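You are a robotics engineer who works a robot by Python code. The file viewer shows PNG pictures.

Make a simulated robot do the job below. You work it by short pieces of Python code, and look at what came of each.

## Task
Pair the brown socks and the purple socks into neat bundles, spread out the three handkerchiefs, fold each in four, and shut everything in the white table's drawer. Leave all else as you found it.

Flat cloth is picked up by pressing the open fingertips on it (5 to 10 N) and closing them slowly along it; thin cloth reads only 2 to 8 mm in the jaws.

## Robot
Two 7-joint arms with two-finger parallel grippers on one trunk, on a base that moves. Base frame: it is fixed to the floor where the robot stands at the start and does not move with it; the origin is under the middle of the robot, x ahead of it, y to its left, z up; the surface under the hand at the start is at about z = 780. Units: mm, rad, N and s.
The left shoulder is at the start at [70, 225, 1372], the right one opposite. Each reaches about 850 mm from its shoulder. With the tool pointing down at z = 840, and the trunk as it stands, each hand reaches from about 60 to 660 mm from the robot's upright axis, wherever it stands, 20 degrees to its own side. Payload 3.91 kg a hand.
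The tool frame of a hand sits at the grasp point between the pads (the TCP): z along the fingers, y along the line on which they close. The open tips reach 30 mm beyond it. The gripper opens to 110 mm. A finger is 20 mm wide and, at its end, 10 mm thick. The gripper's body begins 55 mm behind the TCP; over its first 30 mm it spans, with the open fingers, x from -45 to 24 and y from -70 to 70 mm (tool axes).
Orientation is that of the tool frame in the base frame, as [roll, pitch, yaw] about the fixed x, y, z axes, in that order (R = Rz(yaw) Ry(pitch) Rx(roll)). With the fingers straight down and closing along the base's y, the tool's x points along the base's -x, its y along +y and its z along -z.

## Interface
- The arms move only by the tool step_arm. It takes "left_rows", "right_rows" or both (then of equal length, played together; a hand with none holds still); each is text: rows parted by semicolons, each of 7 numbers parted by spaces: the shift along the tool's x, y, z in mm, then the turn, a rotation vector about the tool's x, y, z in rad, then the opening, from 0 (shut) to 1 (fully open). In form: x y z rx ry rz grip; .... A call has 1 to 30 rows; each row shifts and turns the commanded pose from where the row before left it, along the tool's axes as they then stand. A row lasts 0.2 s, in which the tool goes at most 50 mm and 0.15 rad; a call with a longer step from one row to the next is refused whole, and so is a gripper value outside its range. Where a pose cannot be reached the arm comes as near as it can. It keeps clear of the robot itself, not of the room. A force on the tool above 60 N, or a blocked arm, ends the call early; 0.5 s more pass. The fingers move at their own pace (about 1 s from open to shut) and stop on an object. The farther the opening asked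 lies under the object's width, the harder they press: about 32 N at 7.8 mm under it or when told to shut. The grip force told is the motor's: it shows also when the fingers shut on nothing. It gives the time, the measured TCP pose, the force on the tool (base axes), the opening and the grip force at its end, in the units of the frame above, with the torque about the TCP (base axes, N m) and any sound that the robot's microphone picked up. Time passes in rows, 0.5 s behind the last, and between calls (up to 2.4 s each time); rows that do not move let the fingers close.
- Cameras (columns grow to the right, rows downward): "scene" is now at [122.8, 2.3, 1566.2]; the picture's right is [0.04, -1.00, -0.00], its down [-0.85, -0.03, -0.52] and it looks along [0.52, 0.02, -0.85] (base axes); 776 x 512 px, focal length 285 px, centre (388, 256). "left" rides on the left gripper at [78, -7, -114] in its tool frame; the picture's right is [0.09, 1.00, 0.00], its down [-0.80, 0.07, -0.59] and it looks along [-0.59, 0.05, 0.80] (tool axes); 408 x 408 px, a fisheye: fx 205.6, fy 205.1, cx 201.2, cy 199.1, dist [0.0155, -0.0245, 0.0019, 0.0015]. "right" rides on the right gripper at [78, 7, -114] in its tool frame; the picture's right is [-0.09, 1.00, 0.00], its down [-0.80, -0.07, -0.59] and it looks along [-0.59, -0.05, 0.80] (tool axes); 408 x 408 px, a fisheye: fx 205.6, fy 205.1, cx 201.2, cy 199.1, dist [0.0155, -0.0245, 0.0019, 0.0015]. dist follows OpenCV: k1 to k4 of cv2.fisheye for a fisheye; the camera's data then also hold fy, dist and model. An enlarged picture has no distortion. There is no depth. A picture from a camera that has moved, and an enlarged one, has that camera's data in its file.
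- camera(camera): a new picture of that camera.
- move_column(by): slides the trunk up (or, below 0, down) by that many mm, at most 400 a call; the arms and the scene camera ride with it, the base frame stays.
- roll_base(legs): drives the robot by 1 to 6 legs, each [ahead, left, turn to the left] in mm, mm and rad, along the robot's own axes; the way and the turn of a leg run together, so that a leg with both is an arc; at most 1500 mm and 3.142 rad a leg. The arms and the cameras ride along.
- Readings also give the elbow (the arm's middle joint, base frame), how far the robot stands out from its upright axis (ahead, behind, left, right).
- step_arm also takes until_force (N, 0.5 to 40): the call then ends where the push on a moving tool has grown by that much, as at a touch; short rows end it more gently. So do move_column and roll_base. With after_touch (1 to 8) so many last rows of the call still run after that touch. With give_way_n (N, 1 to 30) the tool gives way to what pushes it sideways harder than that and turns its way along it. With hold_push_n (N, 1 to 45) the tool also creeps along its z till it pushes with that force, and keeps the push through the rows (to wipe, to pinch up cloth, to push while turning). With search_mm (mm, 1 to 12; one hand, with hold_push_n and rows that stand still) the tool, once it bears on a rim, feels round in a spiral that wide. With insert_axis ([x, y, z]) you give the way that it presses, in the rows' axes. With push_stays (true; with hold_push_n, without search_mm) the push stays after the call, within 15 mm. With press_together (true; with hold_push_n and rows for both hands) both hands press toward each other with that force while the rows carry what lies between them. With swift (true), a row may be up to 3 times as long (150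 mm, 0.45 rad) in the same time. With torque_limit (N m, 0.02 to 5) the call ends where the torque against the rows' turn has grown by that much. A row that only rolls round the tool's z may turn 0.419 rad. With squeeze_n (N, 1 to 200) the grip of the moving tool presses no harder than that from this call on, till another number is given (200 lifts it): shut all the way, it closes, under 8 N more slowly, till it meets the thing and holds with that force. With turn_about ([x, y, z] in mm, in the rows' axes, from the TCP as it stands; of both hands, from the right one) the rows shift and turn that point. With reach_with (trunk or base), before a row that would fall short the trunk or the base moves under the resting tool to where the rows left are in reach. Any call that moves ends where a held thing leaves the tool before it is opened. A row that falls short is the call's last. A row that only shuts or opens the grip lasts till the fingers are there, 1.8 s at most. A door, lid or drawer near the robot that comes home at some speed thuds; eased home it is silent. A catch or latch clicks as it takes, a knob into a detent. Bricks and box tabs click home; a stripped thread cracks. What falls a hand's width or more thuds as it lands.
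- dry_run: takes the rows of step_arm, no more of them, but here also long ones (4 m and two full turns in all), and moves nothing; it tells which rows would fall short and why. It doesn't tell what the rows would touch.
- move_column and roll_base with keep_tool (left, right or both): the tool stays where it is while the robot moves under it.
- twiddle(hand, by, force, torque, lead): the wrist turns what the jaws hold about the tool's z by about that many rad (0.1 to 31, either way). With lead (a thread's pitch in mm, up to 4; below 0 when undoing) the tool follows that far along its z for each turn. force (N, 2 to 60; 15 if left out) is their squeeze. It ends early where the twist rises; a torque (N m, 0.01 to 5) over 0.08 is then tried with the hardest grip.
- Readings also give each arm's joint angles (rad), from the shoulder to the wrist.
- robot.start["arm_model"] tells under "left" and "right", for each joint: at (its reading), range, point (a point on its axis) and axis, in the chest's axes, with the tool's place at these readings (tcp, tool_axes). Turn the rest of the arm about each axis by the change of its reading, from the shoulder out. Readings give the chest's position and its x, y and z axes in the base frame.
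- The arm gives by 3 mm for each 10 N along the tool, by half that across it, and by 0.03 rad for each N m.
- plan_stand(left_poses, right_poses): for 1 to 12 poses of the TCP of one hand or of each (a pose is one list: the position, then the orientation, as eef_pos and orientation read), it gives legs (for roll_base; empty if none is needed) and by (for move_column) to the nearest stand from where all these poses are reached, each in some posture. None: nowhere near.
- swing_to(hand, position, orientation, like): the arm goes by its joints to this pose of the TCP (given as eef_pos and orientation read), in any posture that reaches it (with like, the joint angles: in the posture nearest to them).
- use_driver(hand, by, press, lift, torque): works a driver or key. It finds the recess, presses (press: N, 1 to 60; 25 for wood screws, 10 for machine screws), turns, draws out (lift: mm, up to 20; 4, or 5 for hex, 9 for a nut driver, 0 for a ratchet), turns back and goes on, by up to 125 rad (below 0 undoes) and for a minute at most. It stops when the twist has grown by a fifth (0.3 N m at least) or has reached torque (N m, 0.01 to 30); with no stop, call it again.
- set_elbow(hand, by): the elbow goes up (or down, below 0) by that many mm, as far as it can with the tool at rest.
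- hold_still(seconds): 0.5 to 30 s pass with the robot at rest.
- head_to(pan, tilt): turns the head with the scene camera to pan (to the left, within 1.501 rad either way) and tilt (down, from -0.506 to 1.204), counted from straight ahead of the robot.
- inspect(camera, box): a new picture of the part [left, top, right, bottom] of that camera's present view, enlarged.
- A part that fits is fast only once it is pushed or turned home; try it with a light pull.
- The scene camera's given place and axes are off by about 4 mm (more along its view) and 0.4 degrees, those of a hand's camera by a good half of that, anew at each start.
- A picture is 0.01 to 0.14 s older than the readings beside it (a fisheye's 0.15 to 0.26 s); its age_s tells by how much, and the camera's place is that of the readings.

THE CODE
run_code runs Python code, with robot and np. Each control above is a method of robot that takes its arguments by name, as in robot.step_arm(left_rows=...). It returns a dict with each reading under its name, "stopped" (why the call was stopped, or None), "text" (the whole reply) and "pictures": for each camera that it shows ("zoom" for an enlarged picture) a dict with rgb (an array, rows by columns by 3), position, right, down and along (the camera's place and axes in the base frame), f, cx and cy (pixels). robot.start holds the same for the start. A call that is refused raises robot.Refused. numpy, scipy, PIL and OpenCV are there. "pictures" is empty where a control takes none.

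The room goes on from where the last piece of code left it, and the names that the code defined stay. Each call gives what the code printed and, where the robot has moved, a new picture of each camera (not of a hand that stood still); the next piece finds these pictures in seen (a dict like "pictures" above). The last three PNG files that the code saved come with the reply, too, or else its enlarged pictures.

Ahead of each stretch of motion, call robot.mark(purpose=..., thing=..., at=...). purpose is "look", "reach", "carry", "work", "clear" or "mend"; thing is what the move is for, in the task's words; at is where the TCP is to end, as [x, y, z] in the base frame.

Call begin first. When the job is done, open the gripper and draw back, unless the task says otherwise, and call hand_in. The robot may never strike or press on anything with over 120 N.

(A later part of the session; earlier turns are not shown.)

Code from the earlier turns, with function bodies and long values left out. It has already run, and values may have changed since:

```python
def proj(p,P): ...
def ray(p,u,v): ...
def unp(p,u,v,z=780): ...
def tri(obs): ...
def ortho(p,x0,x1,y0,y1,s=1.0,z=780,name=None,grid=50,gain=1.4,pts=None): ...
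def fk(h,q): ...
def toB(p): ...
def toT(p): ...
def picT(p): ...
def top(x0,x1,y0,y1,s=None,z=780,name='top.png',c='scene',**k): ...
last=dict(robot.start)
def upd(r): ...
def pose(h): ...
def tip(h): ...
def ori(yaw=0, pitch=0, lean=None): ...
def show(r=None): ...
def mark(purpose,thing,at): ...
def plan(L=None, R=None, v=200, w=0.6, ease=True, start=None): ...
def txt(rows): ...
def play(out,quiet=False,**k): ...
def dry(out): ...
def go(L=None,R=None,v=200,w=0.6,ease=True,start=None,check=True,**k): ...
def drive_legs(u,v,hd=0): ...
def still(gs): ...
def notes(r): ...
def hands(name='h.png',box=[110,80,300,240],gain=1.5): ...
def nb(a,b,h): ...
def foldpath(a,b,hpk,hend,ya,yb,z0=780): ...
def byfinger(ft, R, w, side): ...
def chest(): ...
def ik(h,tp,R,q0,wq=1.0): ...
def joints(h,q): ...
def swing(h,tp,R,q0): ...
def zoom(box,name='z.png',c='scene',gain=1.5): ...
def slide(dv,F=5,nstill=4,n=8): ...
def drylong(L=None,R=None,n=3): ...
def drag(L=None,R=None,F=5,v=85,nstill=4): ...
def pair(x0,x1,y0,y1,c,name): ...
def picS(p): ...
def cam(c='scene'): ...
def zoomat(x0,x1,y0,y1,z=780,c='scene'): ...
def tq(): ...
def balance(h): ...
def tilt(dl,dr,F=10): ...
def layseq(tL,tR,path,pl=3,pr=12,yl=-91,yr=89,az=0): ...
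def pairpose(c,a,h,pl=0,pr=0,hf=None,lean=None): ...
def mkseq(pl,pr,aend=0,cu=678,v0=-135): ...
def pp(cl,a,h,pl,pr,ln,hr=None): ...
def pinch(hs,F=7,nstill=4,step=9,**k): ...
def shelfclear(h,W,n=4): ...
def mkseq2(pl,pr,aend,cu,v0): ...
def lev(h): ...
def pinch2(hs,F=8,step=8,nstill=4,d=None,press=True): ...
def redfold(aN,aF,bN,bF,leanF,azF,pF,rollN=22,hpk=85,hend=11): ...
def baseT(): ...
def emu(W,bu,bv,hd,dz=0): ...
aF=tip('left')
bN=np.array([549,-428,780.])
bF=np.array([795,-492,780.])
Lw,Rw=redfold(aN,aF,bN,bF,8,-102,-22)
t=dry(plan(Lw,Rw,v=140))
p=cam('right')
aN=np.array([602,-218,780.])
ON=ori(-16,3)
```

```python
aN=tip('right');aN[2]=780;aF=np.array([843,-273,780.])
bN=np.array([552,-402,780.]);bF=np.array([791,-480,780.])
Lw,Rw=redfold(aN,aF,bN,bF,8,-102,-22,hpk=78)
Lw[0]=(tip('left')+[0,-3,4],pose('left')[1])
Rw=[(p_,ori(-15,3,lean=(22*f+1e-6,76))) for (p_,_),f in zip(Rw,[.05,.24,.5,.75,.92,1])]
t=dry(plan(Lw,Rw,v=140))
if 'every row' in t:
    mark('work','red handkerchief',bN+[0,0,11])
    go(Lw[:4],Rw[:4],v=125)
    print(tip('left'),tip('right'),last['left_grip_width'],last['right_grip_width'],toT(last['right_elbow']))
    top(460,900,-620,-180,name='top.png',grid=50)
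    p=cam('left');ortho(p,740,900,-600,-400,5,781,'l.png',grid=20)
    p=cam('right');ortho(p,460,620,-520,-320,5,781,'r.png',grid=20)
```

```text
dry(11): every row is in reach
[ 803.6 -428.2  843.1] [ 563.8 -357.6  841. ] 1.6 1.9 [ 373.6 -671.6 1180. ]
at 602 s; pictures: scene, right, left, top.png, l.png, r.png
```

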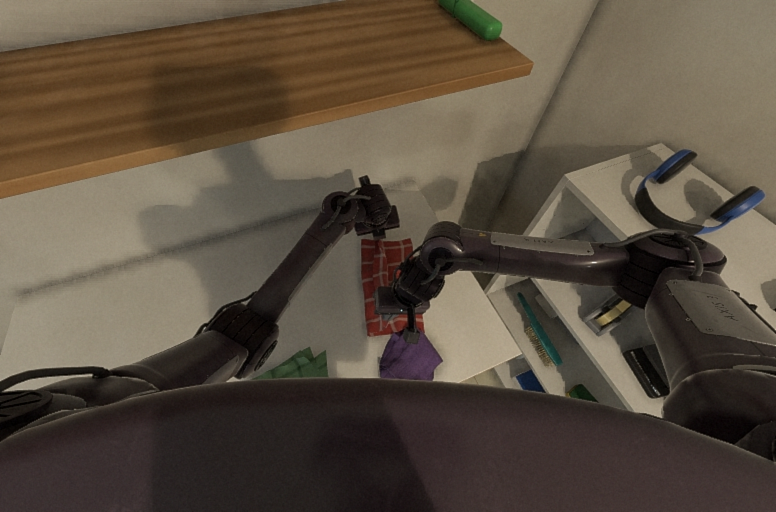

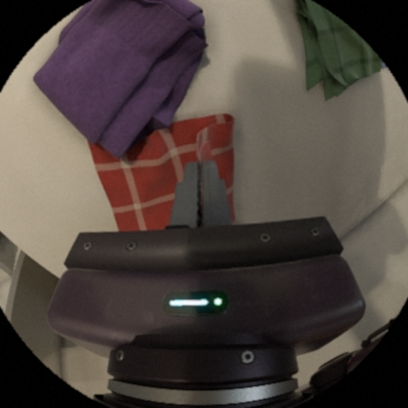

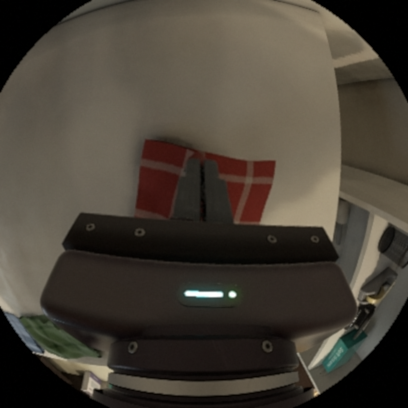

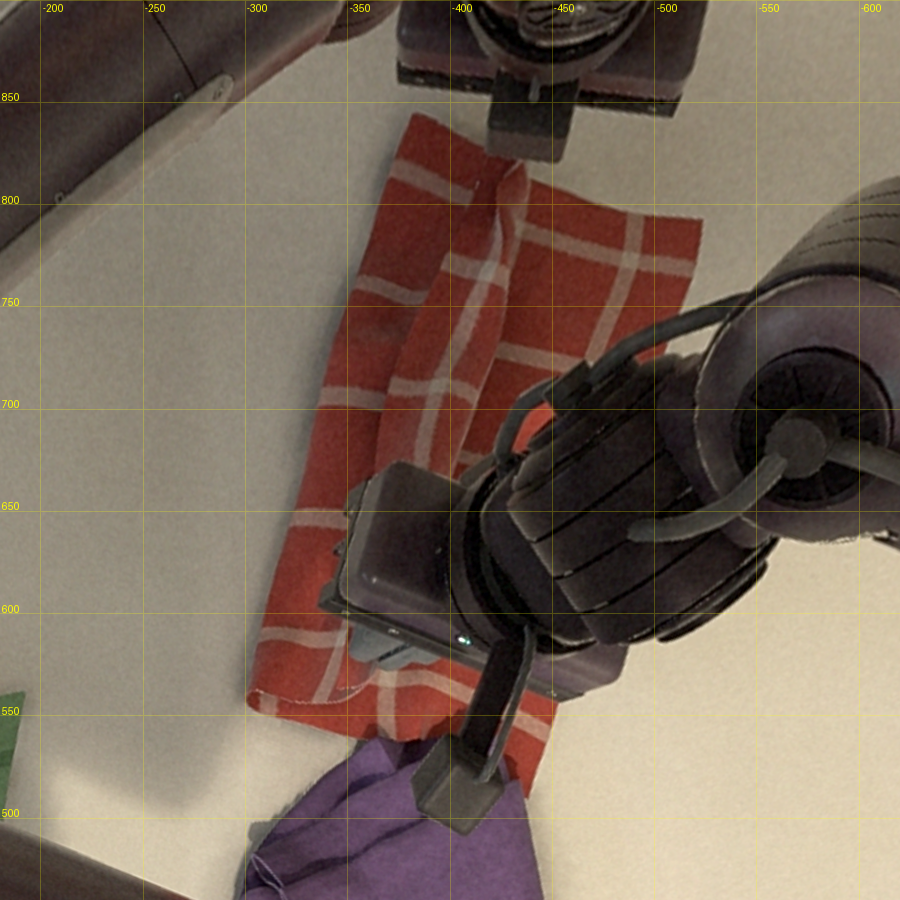

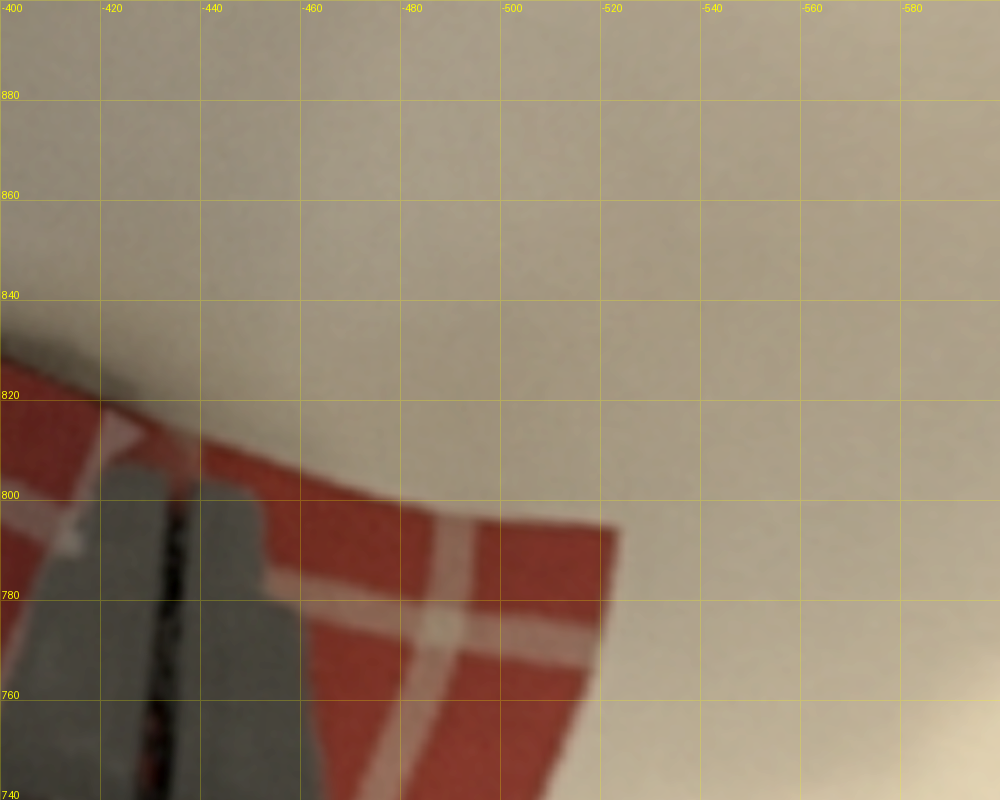

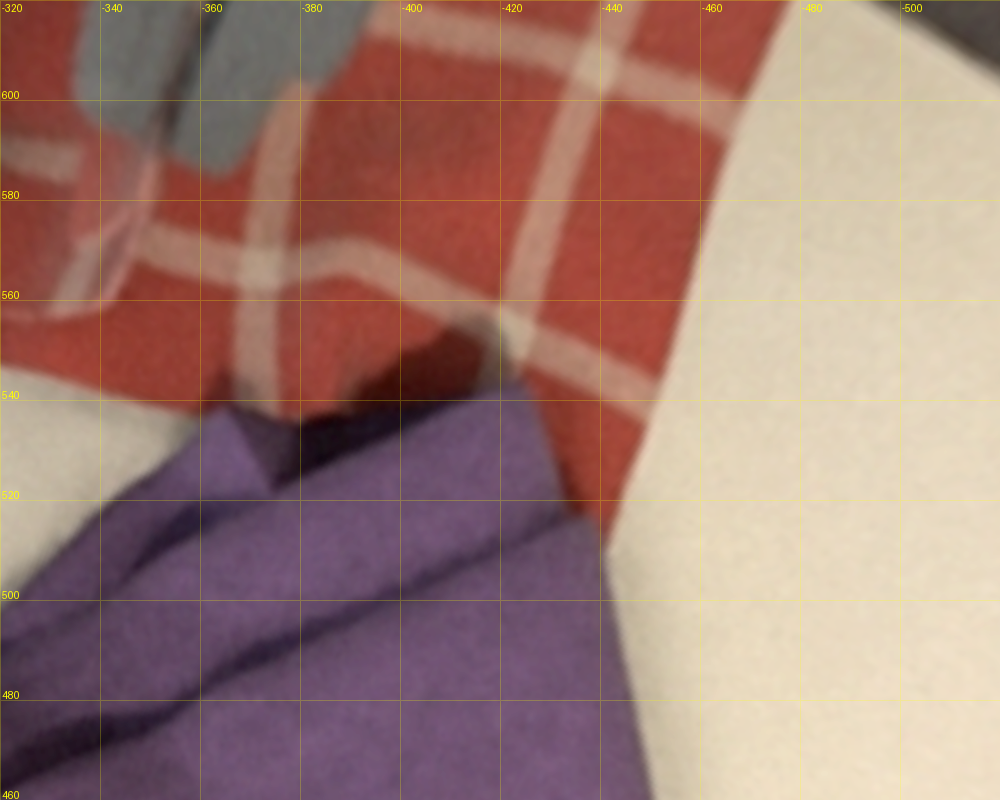

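```python
bN=np.array([554,-403,780.]);bF=np.array([787,-484,780.])
OLe=ori(-196,-22,lean=(4,-106));ORe=ori(-17,3,lean=(20,73))
Lw=[(bF+[5,16,36],OLe),(bF+[0,0,11],OLe)];Rw=[(bN+[4,14,36],ORe),(bN+[0,0,11],ORe)]
drylong(Lw+[(bF+[-15,-55,8],OLe)],Rw+[(bN+[-12,-55,8],ORe)])
go(Lw,Rw,v=[90,60])
top(460,900,-620,-180,name='top.png',grid=50)
hands(box=[90,80,310,250],gain=1.8)
```

```text
drylong: every row is in reach
at 605 s; pictures: scene, right, left, top.png, h.png
```

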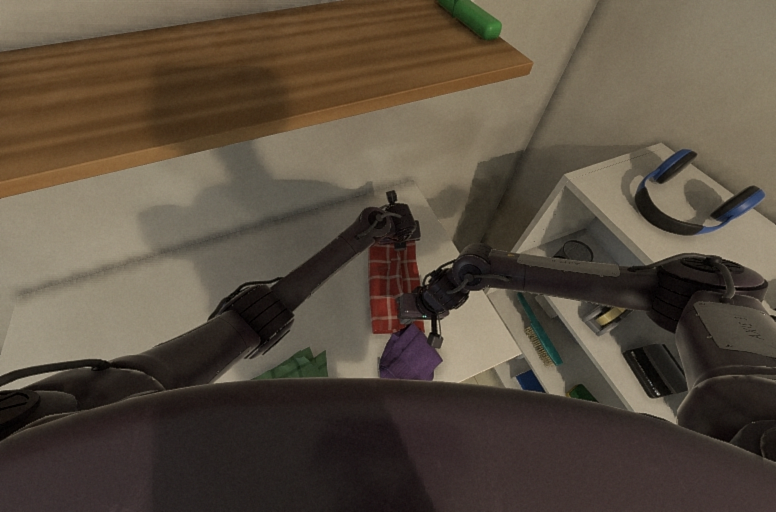

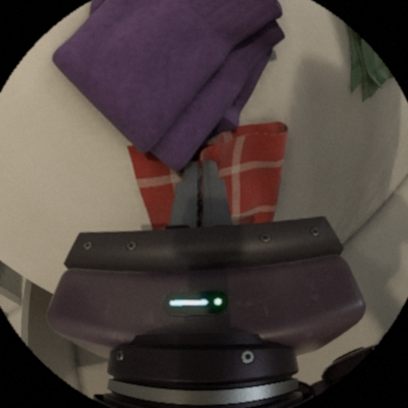

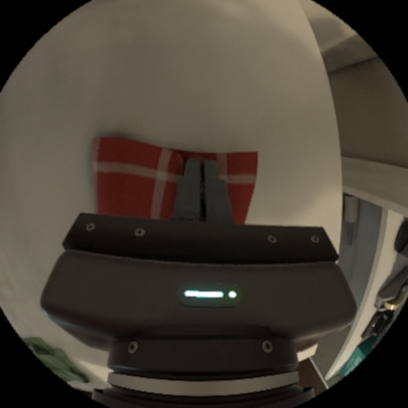

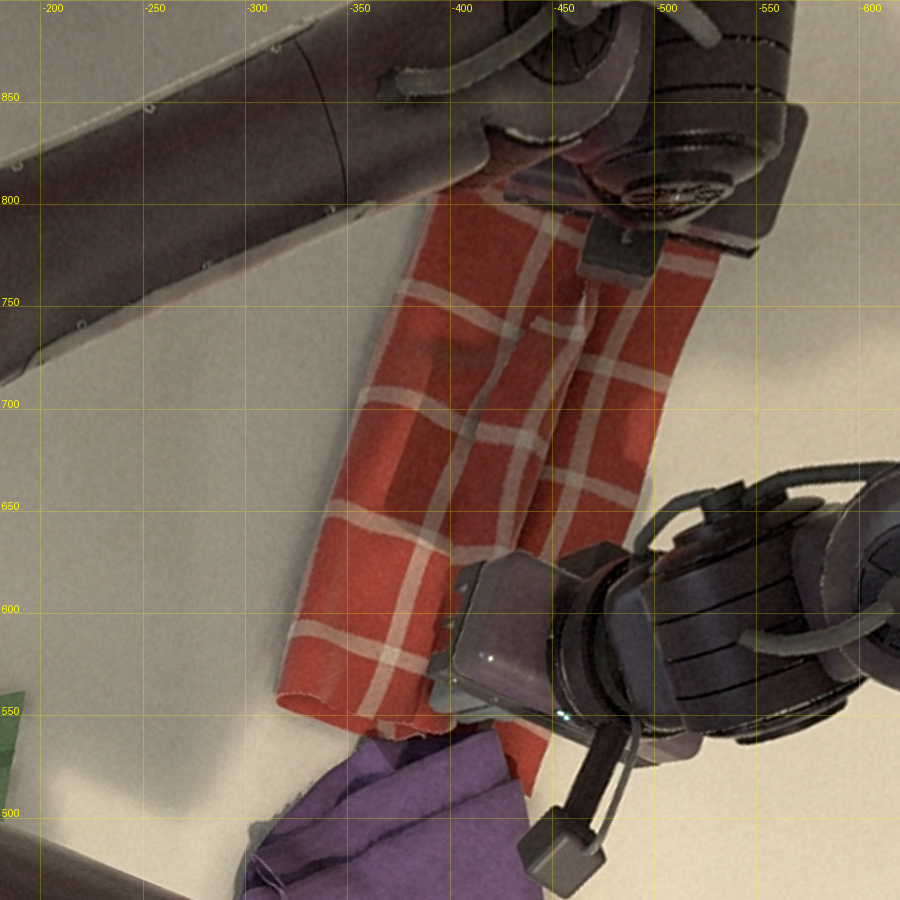

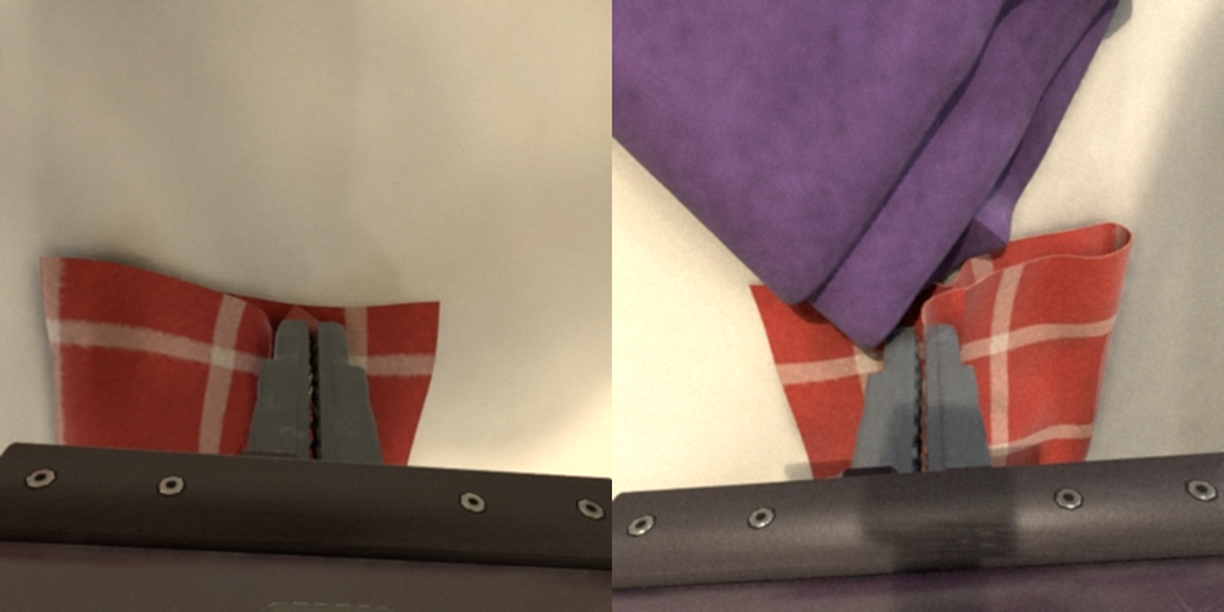

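```python
OLs=ori(-196,-22,lean=(4,-106));ORs=ori(-12,3,lean=(3,-100))
eF=np.array([-0.25,-0.97,0]);eN=np.array([-0.03,-1.0,0])
fF=np.array([787,-484,788.])-eF*26;fN=np.array([558,-403,785.5])-eN*26
w=36
Lw=[(byfinger(fF+[0,0,3],OLs,w,-1),OLs,w),(byfinger(fF+eF*8,OLs,w,-1),OLs,w),(byfinger(fF+eF*78,OLs,w,-1),OLs,w)]
Rw=[(byfinger(fN+[0,0,5],ORs,w,1),ORs,w),(byfinger(fN+eN*8,ORs,w,1),ORs,w),(byfinger(fN+eN*80,ORs,w,1),ORs,w)]
t=dry(plan(Lw,Rw,v=[15,40,80],w=0.5))
if 'every row' in t:
    mark('work','red handkerchief',Rw[-1][0])
    go(Lw[:1],Rw[:1],v=15,w=0.5,squeeze_n=200)
    hands('h0.png',box=[90,80,310,250],gain=1.8)
    go(Lw[1:],Rw[1:],v=[40,80])
    top(460,900,-620,-180,name='top.png',grid=50)
    hands(box=[70,80,330,250],gain=1.8)
```

```text
dry(11): every row is in reach
at 609 s; pictures: scene, right, left, h0.png, top.png, h.png
```

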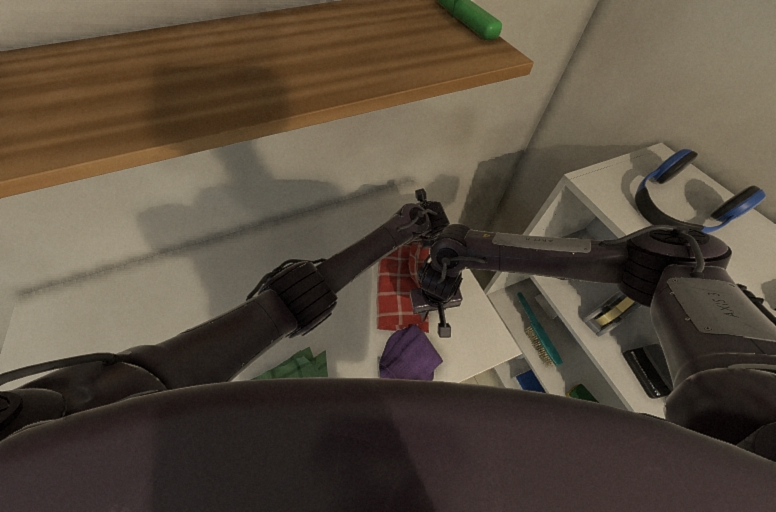

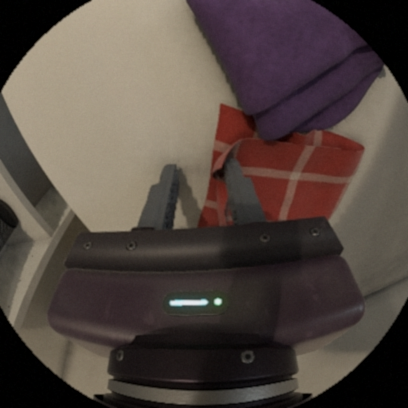

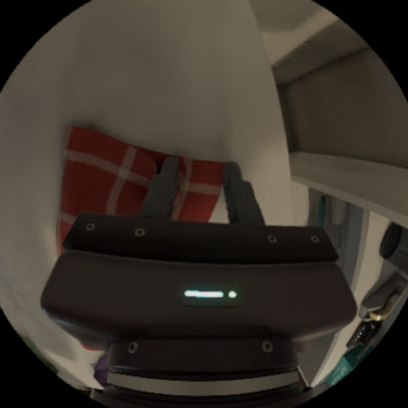

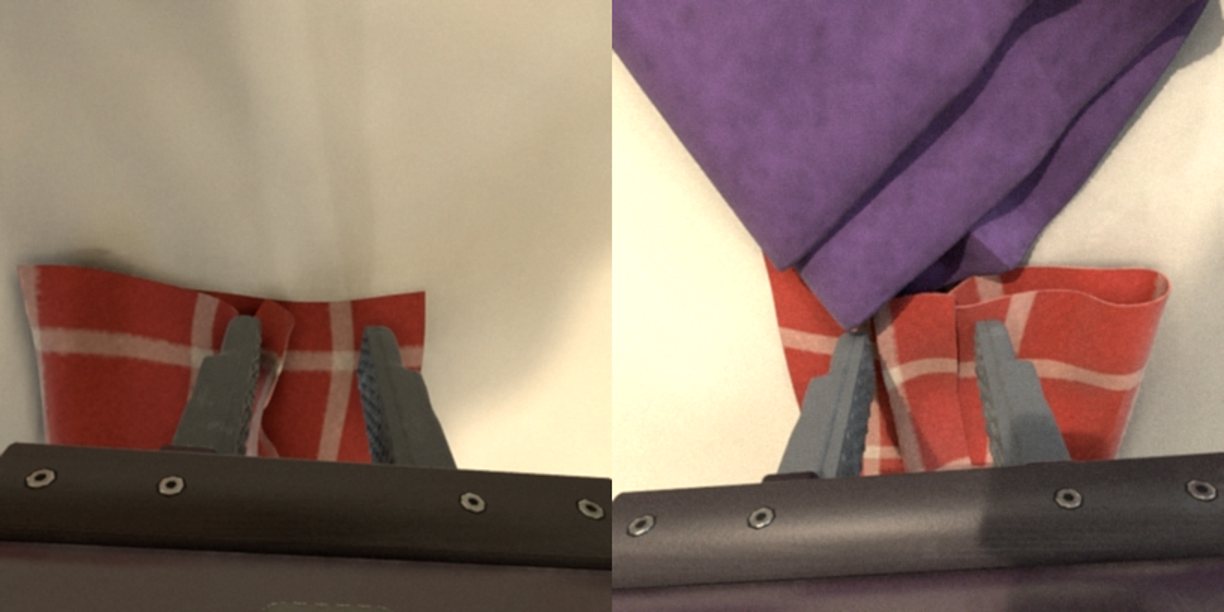

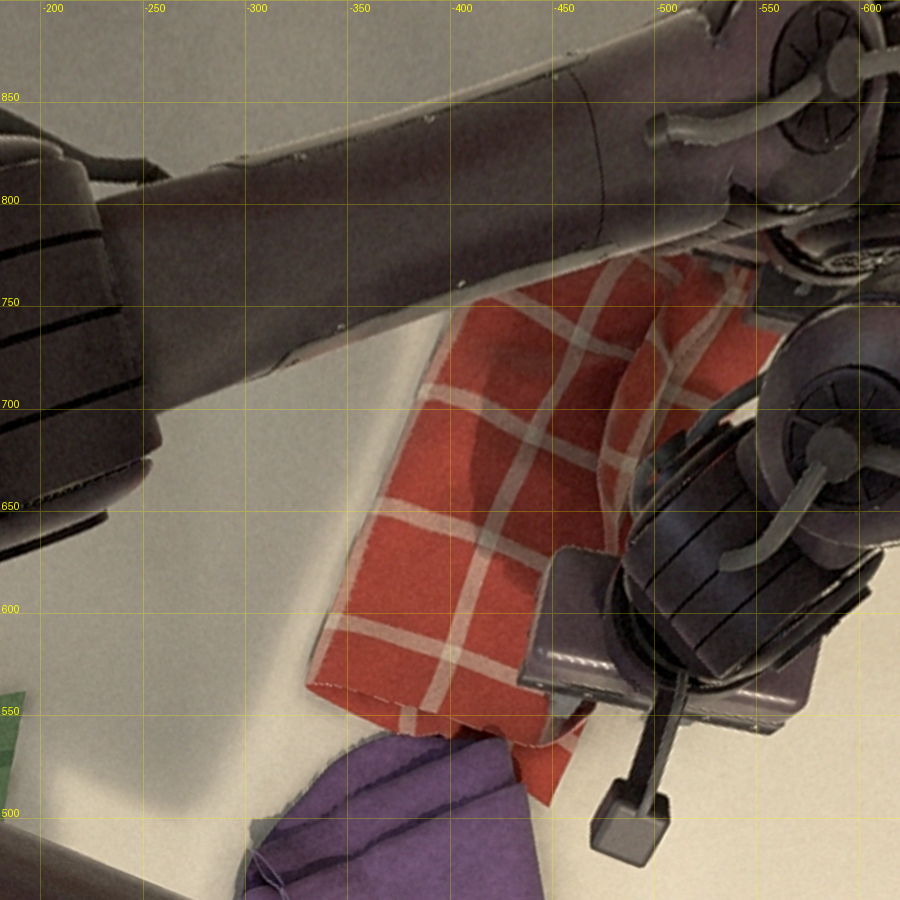

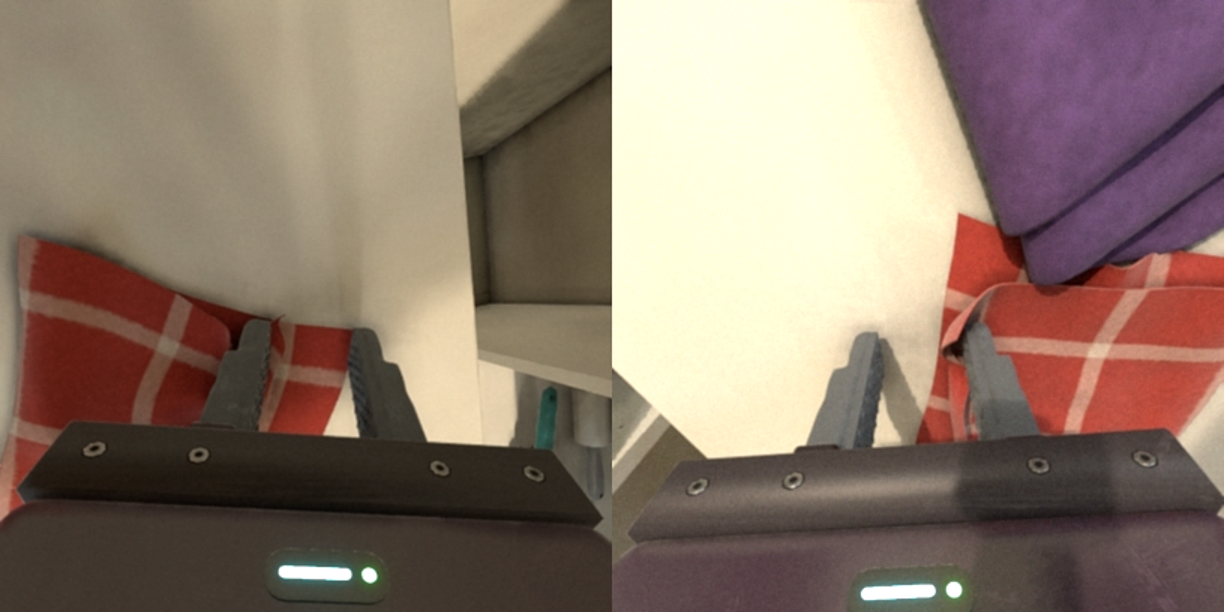

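```python
tL=tip('left');tR=tip('right')
Lw=[(tL+eF*4+[0,0,9],OLs,w),(tL+eF*22+[0,0,14],OLs,w),(tL+eF*18+[0,0,50],OLs,w),((760,-400,865),ori(-160,0,lean=(16,-20)),50),((715,-310,845),ori(-112,3,lean=(4,-20)),66)]
Rw=[(tR+eN*4+[0,0,9],ORs,w),(tR+eN*26+[0,0,13],ORs,w),(tR+eN*30+[5,0,50],ORs,w),((590,-545,860),ori(25,4),50),((635,-570,845),ori(68,8),66)]
vv=[30,50,130,200,200]
t=dry(plan(Lw,Rw,v=vv,w=0.7));shelfclear('left',Lw[2:]);shelfclear('right',Rw[2:])
```

```text
dry(18): left hand would fall short: row 4 (row 4: the arm would meet the robot's body; short by 10.0 mm and 0.0 rad; another posture of the arm reaches the last pose; with reach_with the robot looks for a place from which the rows are in reach)
   left elbow [ 550. -216. 1118.] elbow-shelf 208 forearm-shelf 191 err 0.0
   left elbow [ 488.  -98. 1030.] elbow-shelf 236 forearm-shelf 186 err 0.0
   left elbow [ 416.  -85. 1012.] elbow-shelf 331 forearm-shelf 187 err 0.0
   right elbow [ 363. -699. 1213.] elbow-shelf 335 forearm-shelf 193 err 0.0
   right elbow [ 353. -715. 1244.] elbow-shelf 343 forearm-shelf 162 err 0.0
   right elbow [ 378. -702. 1257.] elbow-shelf 322 forearm-shelf 149 err 0.0
at 609 s; pictures: scene
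```

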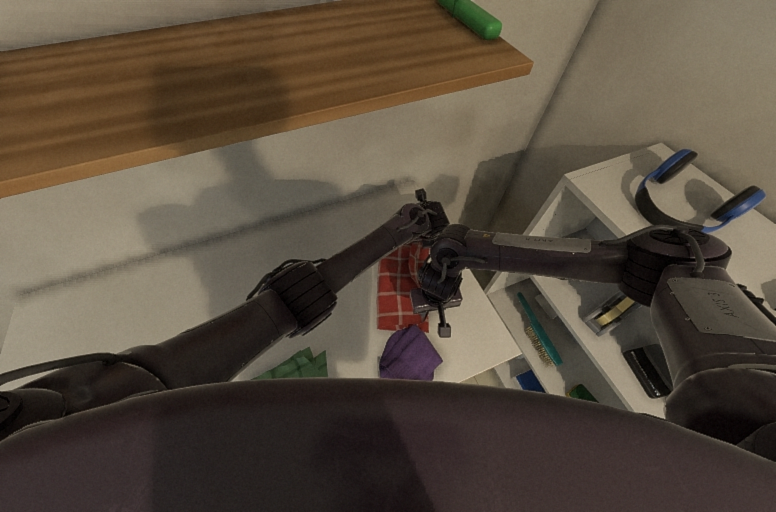

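```python
fL=tip('left')-pose('left')[1][:,1]*(w/2+5);fR=tip('right')+pose('right')[1][:,1]*(w/2+5)
O2=ori(-196,-26,lean=(14,-106))
Lw=[(byfinger(fL+eF*4+[0,0,9],ori(-196,-24,lean=(9,-106)),30,-1),ori(-196,-24,lean=(9,-106)),30),(byfinger(fL+eF*24+[0,0,11],O2,26,-1),O2,26)]
Rw=[(tR+eN*4+[0,0,9],ORs,w),(tR+eN*26+[0,0,11],ORs,w)]
t=dry(plan(Lw,Rw,v=[30,45],w=0.4))
if 'every row' in t:
    go(Lw,Rw,v=[30,45],w=0.4)
    hands(box=[70,80,330,250],gain=1.8)
```

```text
dry(6): every row is in reach
at 611 s; pictures: scene, right, left, h.png
```

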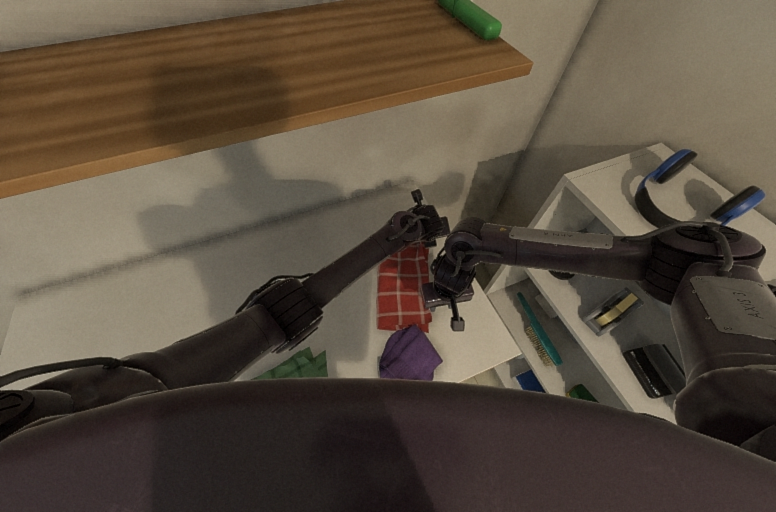

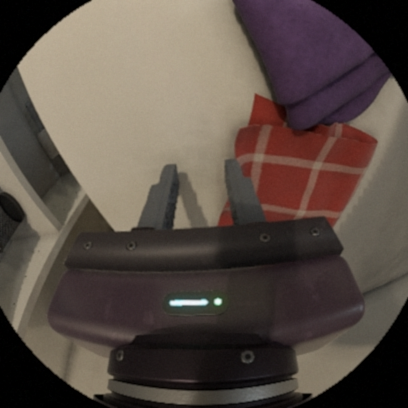

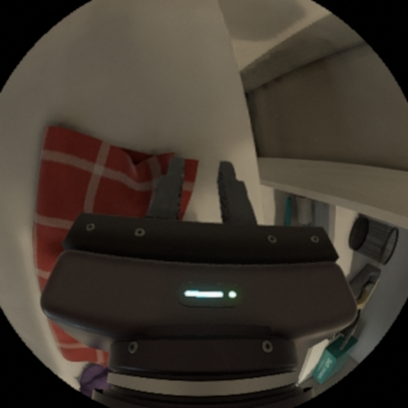

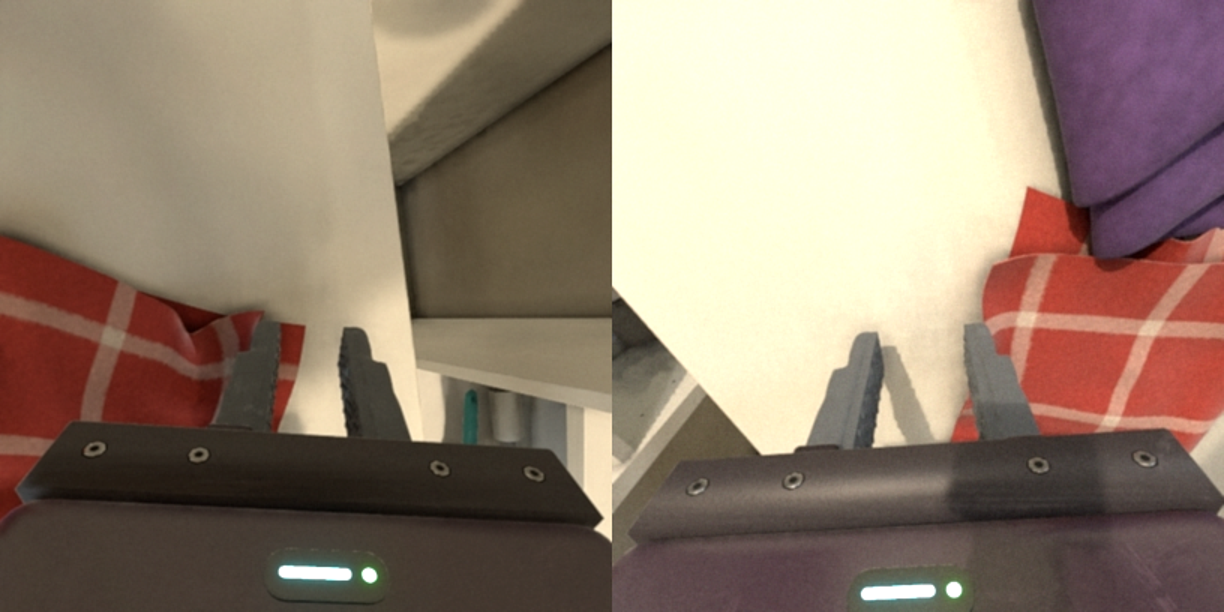

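```python
tL=tip('left');tR=tip('right')
Lw=[(tL+[0,4,40],O2,30),((765,-410,870),ori(-165,0,lean=(16,-20)),50),((725,-330,850),ori(-114,3,lean=(4,-20)),66)]
Rw=[(tR+[4,-6,40],ORs,w),((585,-555,860),ori(25,4),50),((620,-580,845),ori(66,8),66)]
vv=[120,200,200]
t=dry(plan(Lw,Rw,v=vv,w=0.7))
if 'every row' in t:
    mark('clear','red handkerchief',Lw[-1][0])
    go(Lw,Rw,v=vv,w=0.7)
    print(toT(last['right_elbow']))
    top(460,900,-640,-240,name='top.png',grid=25)
    hands(box=[40,80,360,250],gain=1.6)
```

```text
dry(14): every row is in reach
[ 359.3 -711.3 1259. ]
at 615 s; pictures: scene, right, left, top.png, h.png
```

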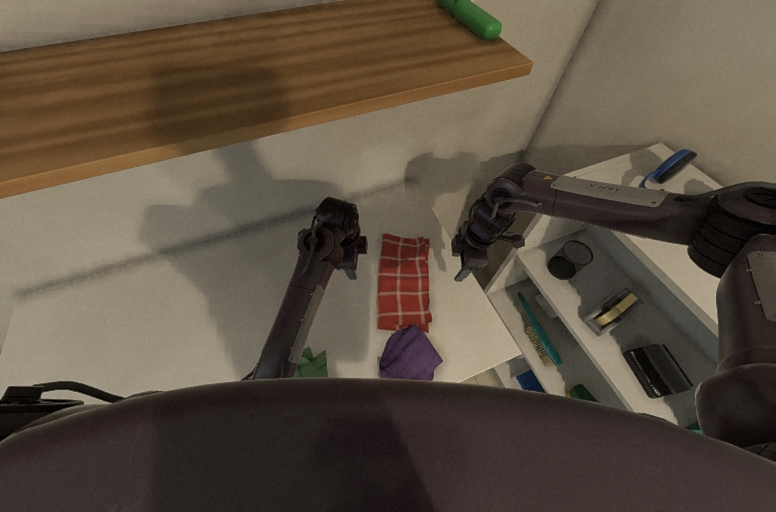

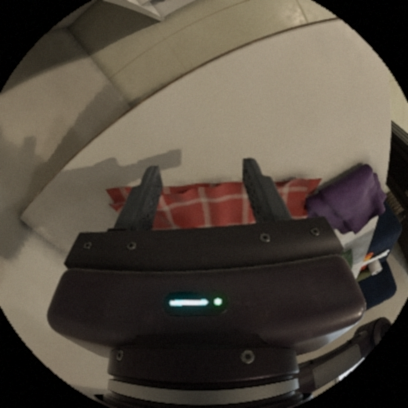

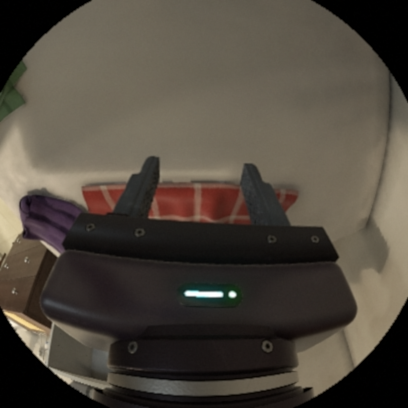

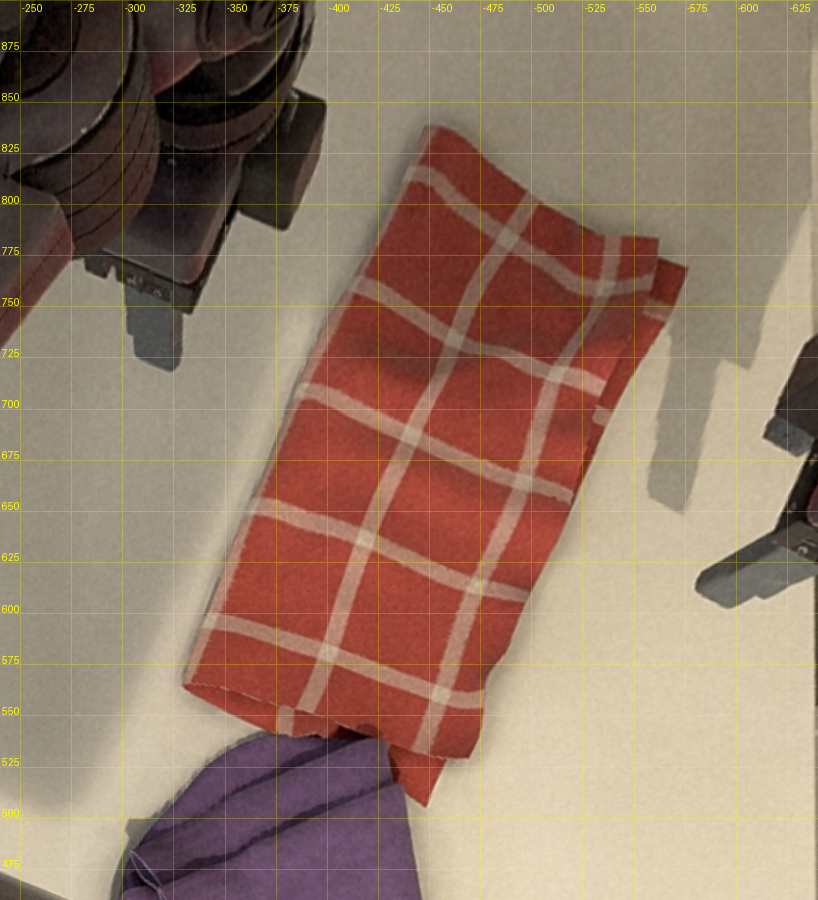

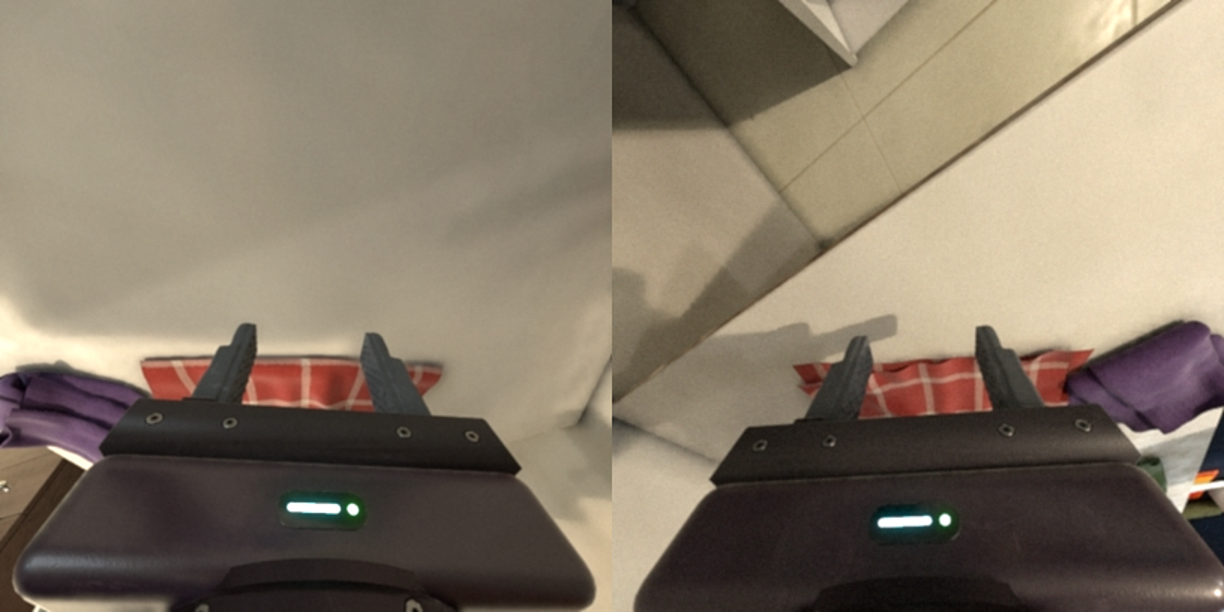

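```python
pL=np.array([699,-403,780.]);pR=np.array([656,-496,780.])
OL=ori(-114,3);OR=ori(66,8);es=np.array([0.92,-0.39,0])
def redB(pL,pR,path):
    return [(pL+es*s+[0,0,h],ori(-114,3,lean=(ln+1e-6,-23))) for s,h,ln in path],[(pR+es*s+[0,0,h],ori(66,9,lean=(ln+1e-6,-23))) for s,h,ln in path]
pathB=[(-10,45,0),(-60,105,2),(-112,148,4),(-92,120,0),(-50,95,-6),(0,54,-14),(36,13,-20),(80,13,-20)]
Ls,Rs=redB(pL,pR,pathB)
t=drylong([(pL+[0,0,6],OL)]+Ls,[(pR+[0,0,6],OR)]+Rs)
shelfclear('left',[(pL+[0,0,6],OL)]+Ls);shelfclear('right',[(pR+[0,0,6],OR)]+Rs)
```

```text
drylong: left hand would fall short: row 2, 8, 9 (row 2: the arm would meet the robot's body; short by 28.0 mm and 0.0 rad; the last pose is in reach with the trunk moved by -100.0 mm; with reach_with the robot looks for a place from which the rows are in reach)
right hand would fall short: row 8, 9 (row 8: the arm would meet the other arm; short by 17.0 mm and 0.035 rad; the last pose is in reach with the trunk moved by -50.0 mm; with reach_with the robot looks for a place from which the rows are in reach)
   left elbow [ 453. -134. 1029.] elbow-shelf 340 forearm-shelf 209 err 0.0
   left elbow [ 444. -130. 1025.] elbow-shelf 342 forearm-shelf 217 err 0.0
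   left elbow [ 414. -102. 1015.] elbow-shelf 358 forearm-shelf 168 err 0.0
   left elbow [ 393.  -72. 1010.] elbow-shelf 384 forearm-shelf 160 err 0.0
   left elbow [ 398.  -93. 1012.] elbow-shelf 392 forearm-shelf 161 err 0.0
   left elbow [ 427. -133. 1023.] elbow-shelf 362 forearm-shelf 163 err 0.0
   left elbow [ 481. -176. 1053.] elbow-shelf 302 forearm-shelf 180 err 0.0
   left elbow [ 548. -211. 1113.] elbow-shelf 213 forearm-shelf 199 err 0.0
   left elbow [ 589. -227. 1173.] elbow-shelf 143 forearm-shelf 137 err 14.8
   right elbow [ 418. -651. 1215.] elbow-shelf 286 forearm-shelf 165 err 0.0
   right elbow [ 407. -671. 1234.] elbow-shelf 288 forearm-shelf 162 err 0.0
   right elbow [ 378. -702. 1260.] elbow-shelf 302 forearm-shelf 148 err 0.0
   right elbow [ 358. -718. 1277.] elbow-shelf 328 forearm-shelf 153 err 0.0
   right elbow [ 370. -709. 1265.] elbow-shelf 330 forearm-shelf 157 err 0.0
   right elbow [ 398. -686. 1257.] elbow-shelf 303 forearm-shelf 127 err 0.0
   right elbow [ 446. -625. 1238.] elbow-shelf 255 forearm-shelf 125 err 0.0
   right elbow [ 481. -518. 1204.] elbow-shelf 225 forearm-shelf 135 err 0.9
   right elbow [ 481. -522. 1207.] elbow-shelf 226 forearm-shelf 156 err 21.0
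at 615 s; pictures: scene
```

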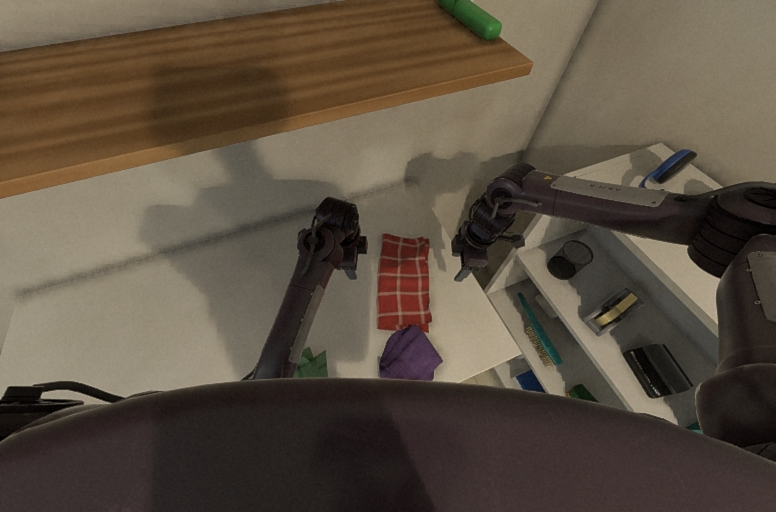

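```python
def redB(pL,pR,path,pl=8,pr=9):
    return [(pL+es*s+[0,0,h],ori(-114,pl,lean=(ln+1e-6,-23))) for s,h,ln in path],[(pR+es*s+[0,0,h],ori(66,pr,lean=(ln+1e-6,-23))) for s,h,ln in path]
for pl,ln in [(8,-10),(12,-10),(12,-16),(8,-4)]:
    pathB=[(0,6,0),(-12,45,2),(-55,105,5),(-100,148,6),(-82,120,2),(-44,94,ln*.3),(-4,52,ln*.7),(22,13,ln),(60,13,ln)]
    Ls,Rs=redB(pL,pR,pathB,pl=pl)
    print(pl,ln,end=' ');dry(plan(Ls,Rs,v=170))
```

```text
8 -10 dry(16): left hand would fall short: row 5, 15, 16 (row 5: the arm would meet the robot's body; short by 38.0 mm and 0.035 rad; another posture of the arm reaches the last pose; with reach_with the robot looks for a place from which the rows are in reach)
12 -10 dry(16): left hand would fall short: row 4 (row 4: the arm would meet the robot's body; short by 9.0 mm and 0.035 rad; another posture of the arm reaches the last pose; with reach_with the robot looks for a place from which the rows are in reach)
12 -16 dry(16): left hand would fall short: row 4, 16 (row 4: the arm would meet the robot's body; short by 9.0 mm and 0.035 rad; another posture of the arm reaches the last pose; with reach_with the robot looks for a place from which the rows are in reach)
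right hand would fall short: row 16 (row 16: joint 3 at its end (1 is at the shoulder); short by 5.0 mm and 0.0 rad; another posture of the arm reaches the last pose; with reach_with the robot looks for a place from which the rows are in reach)
8 -4 dry(16): left hand would fall short: row 5 (row 5: the arm would meet the robot's body; short by 38.0 mm and 0.035 rad; another posture of the arm reaches the last pose; with reach_with the robot looks for a place from which the rows are in reach)
at 615 s; pictures: scene
```

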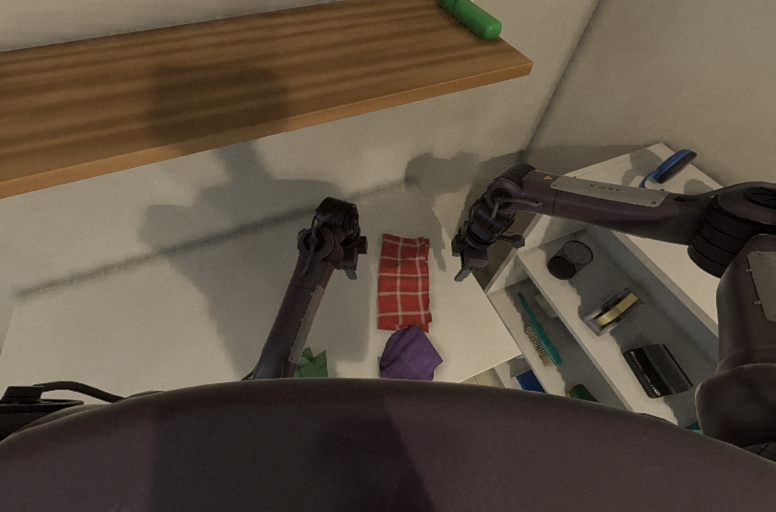

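```python
for hd in (-28,-31):
  for pl,ln in [(4,-10),(6,-16)]:
    pathB=[(0,6,0),(-12,45,2),(-55,105,5),(-100,148,6),(-82,120,2),(-44,94,ln*.3),(-4,52,ln*.7),(22,13,ln),(60,13,ln)]
    Ls,Rs=redB(pL,pR,pathB,pl=pl)
    print(hd,pl,ln,end=' ');dry(plan(emu(Ls,238,-226,hd),emu(Rs,238,-226,hd),v=170))
```

```text
-28 4 -10 dry(17): left hand would fall short: row 15, 16, 17 (row 15: the arm would meet the robot's body; short by 38.0 mm and 0.035 rad; another posture of the arm reaches the last pose; with reach_with the robot looks for a place from which the rows are in reach)
-28 6 -16 dry(17): left hand would fall short: row 13, 15, 16, 17 (row 13: the arm would meet the robot's body; short by 9.0 mm and 0.017 rad; another posture of the arm reaches the last pose; with reach_with the robot looks for a place from which the rows are in reach)
right hand would fall short: row 17 (row 17: joint 3 at its end (1 is at the shoulder); short by 18.0 mm and 0.0 rad; another posture of the arm reaches the last pose; with reach_with the robot looks for a place from which the rows are in reach)
-31 4 -10 dry(19): left hand would fall short: row 17, 18, 19 (row 17: the arm would meet the robot's body; short by 20.0 mm and 0.017 rad; another posture of the arm reaches the last pose; with reach_with the robot looks for a place from which the rows are in reach)
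-31 6 -16 dry(19): left hand would fall short: row 17 (row 17: the arm would meet the robot's body; short by 35.0 mm and 0.052 rad; another posture of the arm reaches the last pose; with reach_with the robot looks for a place from which the rows are in reach)
right hand would fall short: row 18, 19 (row 18: joint 3 at its end (1 is at the shoulder); short by 12.0 mm and 0.0 rad; another posture of the arm reaches the last pose; with reach_with the robot looks for a place from which the rows are in reach)
at 615 s; pictures: scene
```

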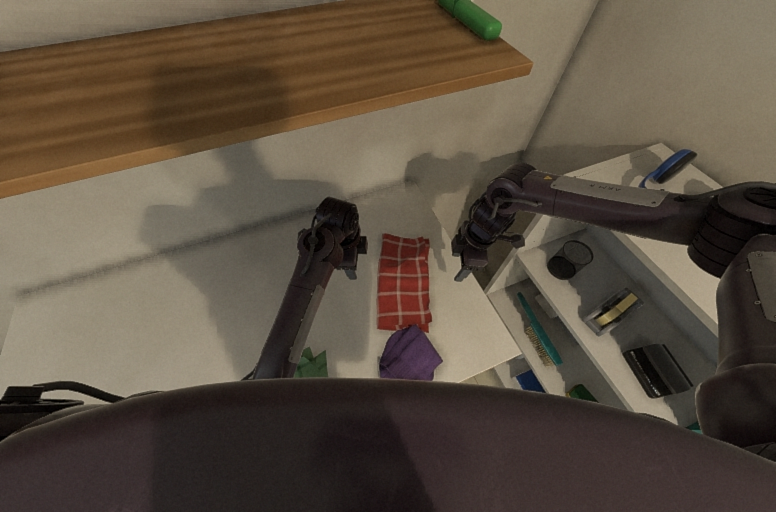

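```python
pL=np.array([698,-406,780.])
for pl,ln in [(13,-10),(15,-10),(17,-12)]:
    pathB=[(0,30,0),(0,6,0),(-12,45,2),(-55,105,5),(-100,148,6),(-82,120,2),(-44,94,ln*.3),(-4,52,ln*.7),(22,13,ln),(60,13,ln)]
    Ls,Rs=redB(pL,pR,pathB,pl=pl)
    print(pl,ln,end=' ');dry(plan(Ls,Rs,v=120))
```

```text
13 -10 dry(23): left hand would fall short: row 3, 4, 5, 21, 23 (row 3: the arm would meet the robot's body; short by 21.0 mm and 0.052 rad; another posture of the arm reaches the last pose; with reach_with the robot looks for a place from which the rows are in reach)
15 -10 dry(23): left hand would fall short: row 2, 3, 4, 5, 21, 23 (row 2: the arm would meet the robot's body; short by 3.0 mm and 0.0 rad; another posture of the arm reaches the last pose; with reach_with the robot looks for a place from which the rows are in reach)
17 -12 dry(23): left hand would fall short: row 2, 3, 4, 5, 21, 23 (row 2: the arm would meet the robot's body; short by 7.0 mm and 0.017 rad; another posture of the arm reaches the last pose; with reach_with the robot looks for a place from which the rows are in reach)
at 615 s; pictures: scene
```

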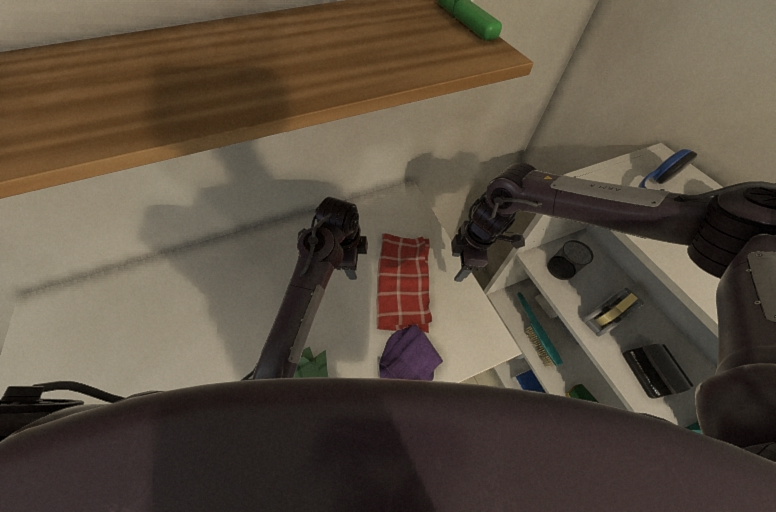

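```python
mark('reach','red handkerchief',(699,-403,782))
print(toT(last['left_elbow']),last['left_joint angles'])
r=upd(robot.set_elbow(hand='left',by=70));notes(r)
print(toT(last['left_elbow']),last['left_joint angles'])
pL=np.array([699,-404,780.])
for pl,ln in [(4,-10),(8,-12)]:
    pathB=[(0,30,0),(0,6,0),(-12,45,2),(-55,105,5),(-100,148,6),(-82,120,2),(-44,94,ln*.3),(-4,52,ln*.7),(22,13,ln),(60,13,ln)]
    Ls,Rs=redB(pL,pR,pathB,pl=pl)
    print(pl,ln,end=' ');dry(plan(Ls,Rs,v=120))
shelfclear('left',Ls)
```

```text
[ 428.2  -96.1 1016. ] [0.129, -0.073, -0.208, 1.637, -0.129, -1.693, -1.236]
  > left hand out of reach, approached as far as the arm can: row 1
[ 488.6  -95.6 1031. ] [0.33, 0.035, -0.6, 1.461, 1.316, -1.787, -2.302]
4 -10 dry(23): left hand would fall short: row 4, 5, 19, 21, 22, 23 (row 4: the arm would meet the robot's body; short by 9.0 mm and 0.017 rad; another posture of the arm reaches the last pose; with reach_with the robot looks for a place from which the rows are in reach)
8 -12 dry(23): left hand would fall short: row 3, 4, 5, 20, 22, 23 (row 3: the arm would meet the robot's body; short by 14.0 mm and 0.017 rad; another posture of the arm reaches the last pose; with reach_with the robot looks for a place from which the rows are in reach)
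   left elbow [ 449. -186. 1049.] elbow-shelf 319 forearm-shelf 204 err 0.0
   left elbow [ 439. -196. 1052.] elbow-shelf 331 forearm-shelf 235 err 0.0
   left elbow [ 445. -167. 1039.] elbow-shelf 338 forearm-shelf 219 err 0.0
   left elbow [ 485.  -86. 1028.] elbow-shelf 318 forearm-shelf 170 err 0.0
   left elbow [ 509.  -41. 1035.] elbow-shelf 296 forearm-shelf 155 err 0.0
   left elbow [ 493.  -66. 1029.] elbow-shelf 301 forearm-shelf 155 err 0.0
   left elbow [ 489. -114. 1034.] elbow-shelf 311 forearm-shelf 161 err 0.0
   left elbow [ 485. -176. 1055.] elbow-shelf 299 forearm-shelf 182 err 0.0
   left elbow [ 502. -214. 1086.] elbow-shelf 265 forearm-shelf 223 err 0.0
   left elbow [ 539. -230. 1123.] elbow-shelf 213 forearm-shelf 193 err 0.0
at 617 s; pictures: scene
```

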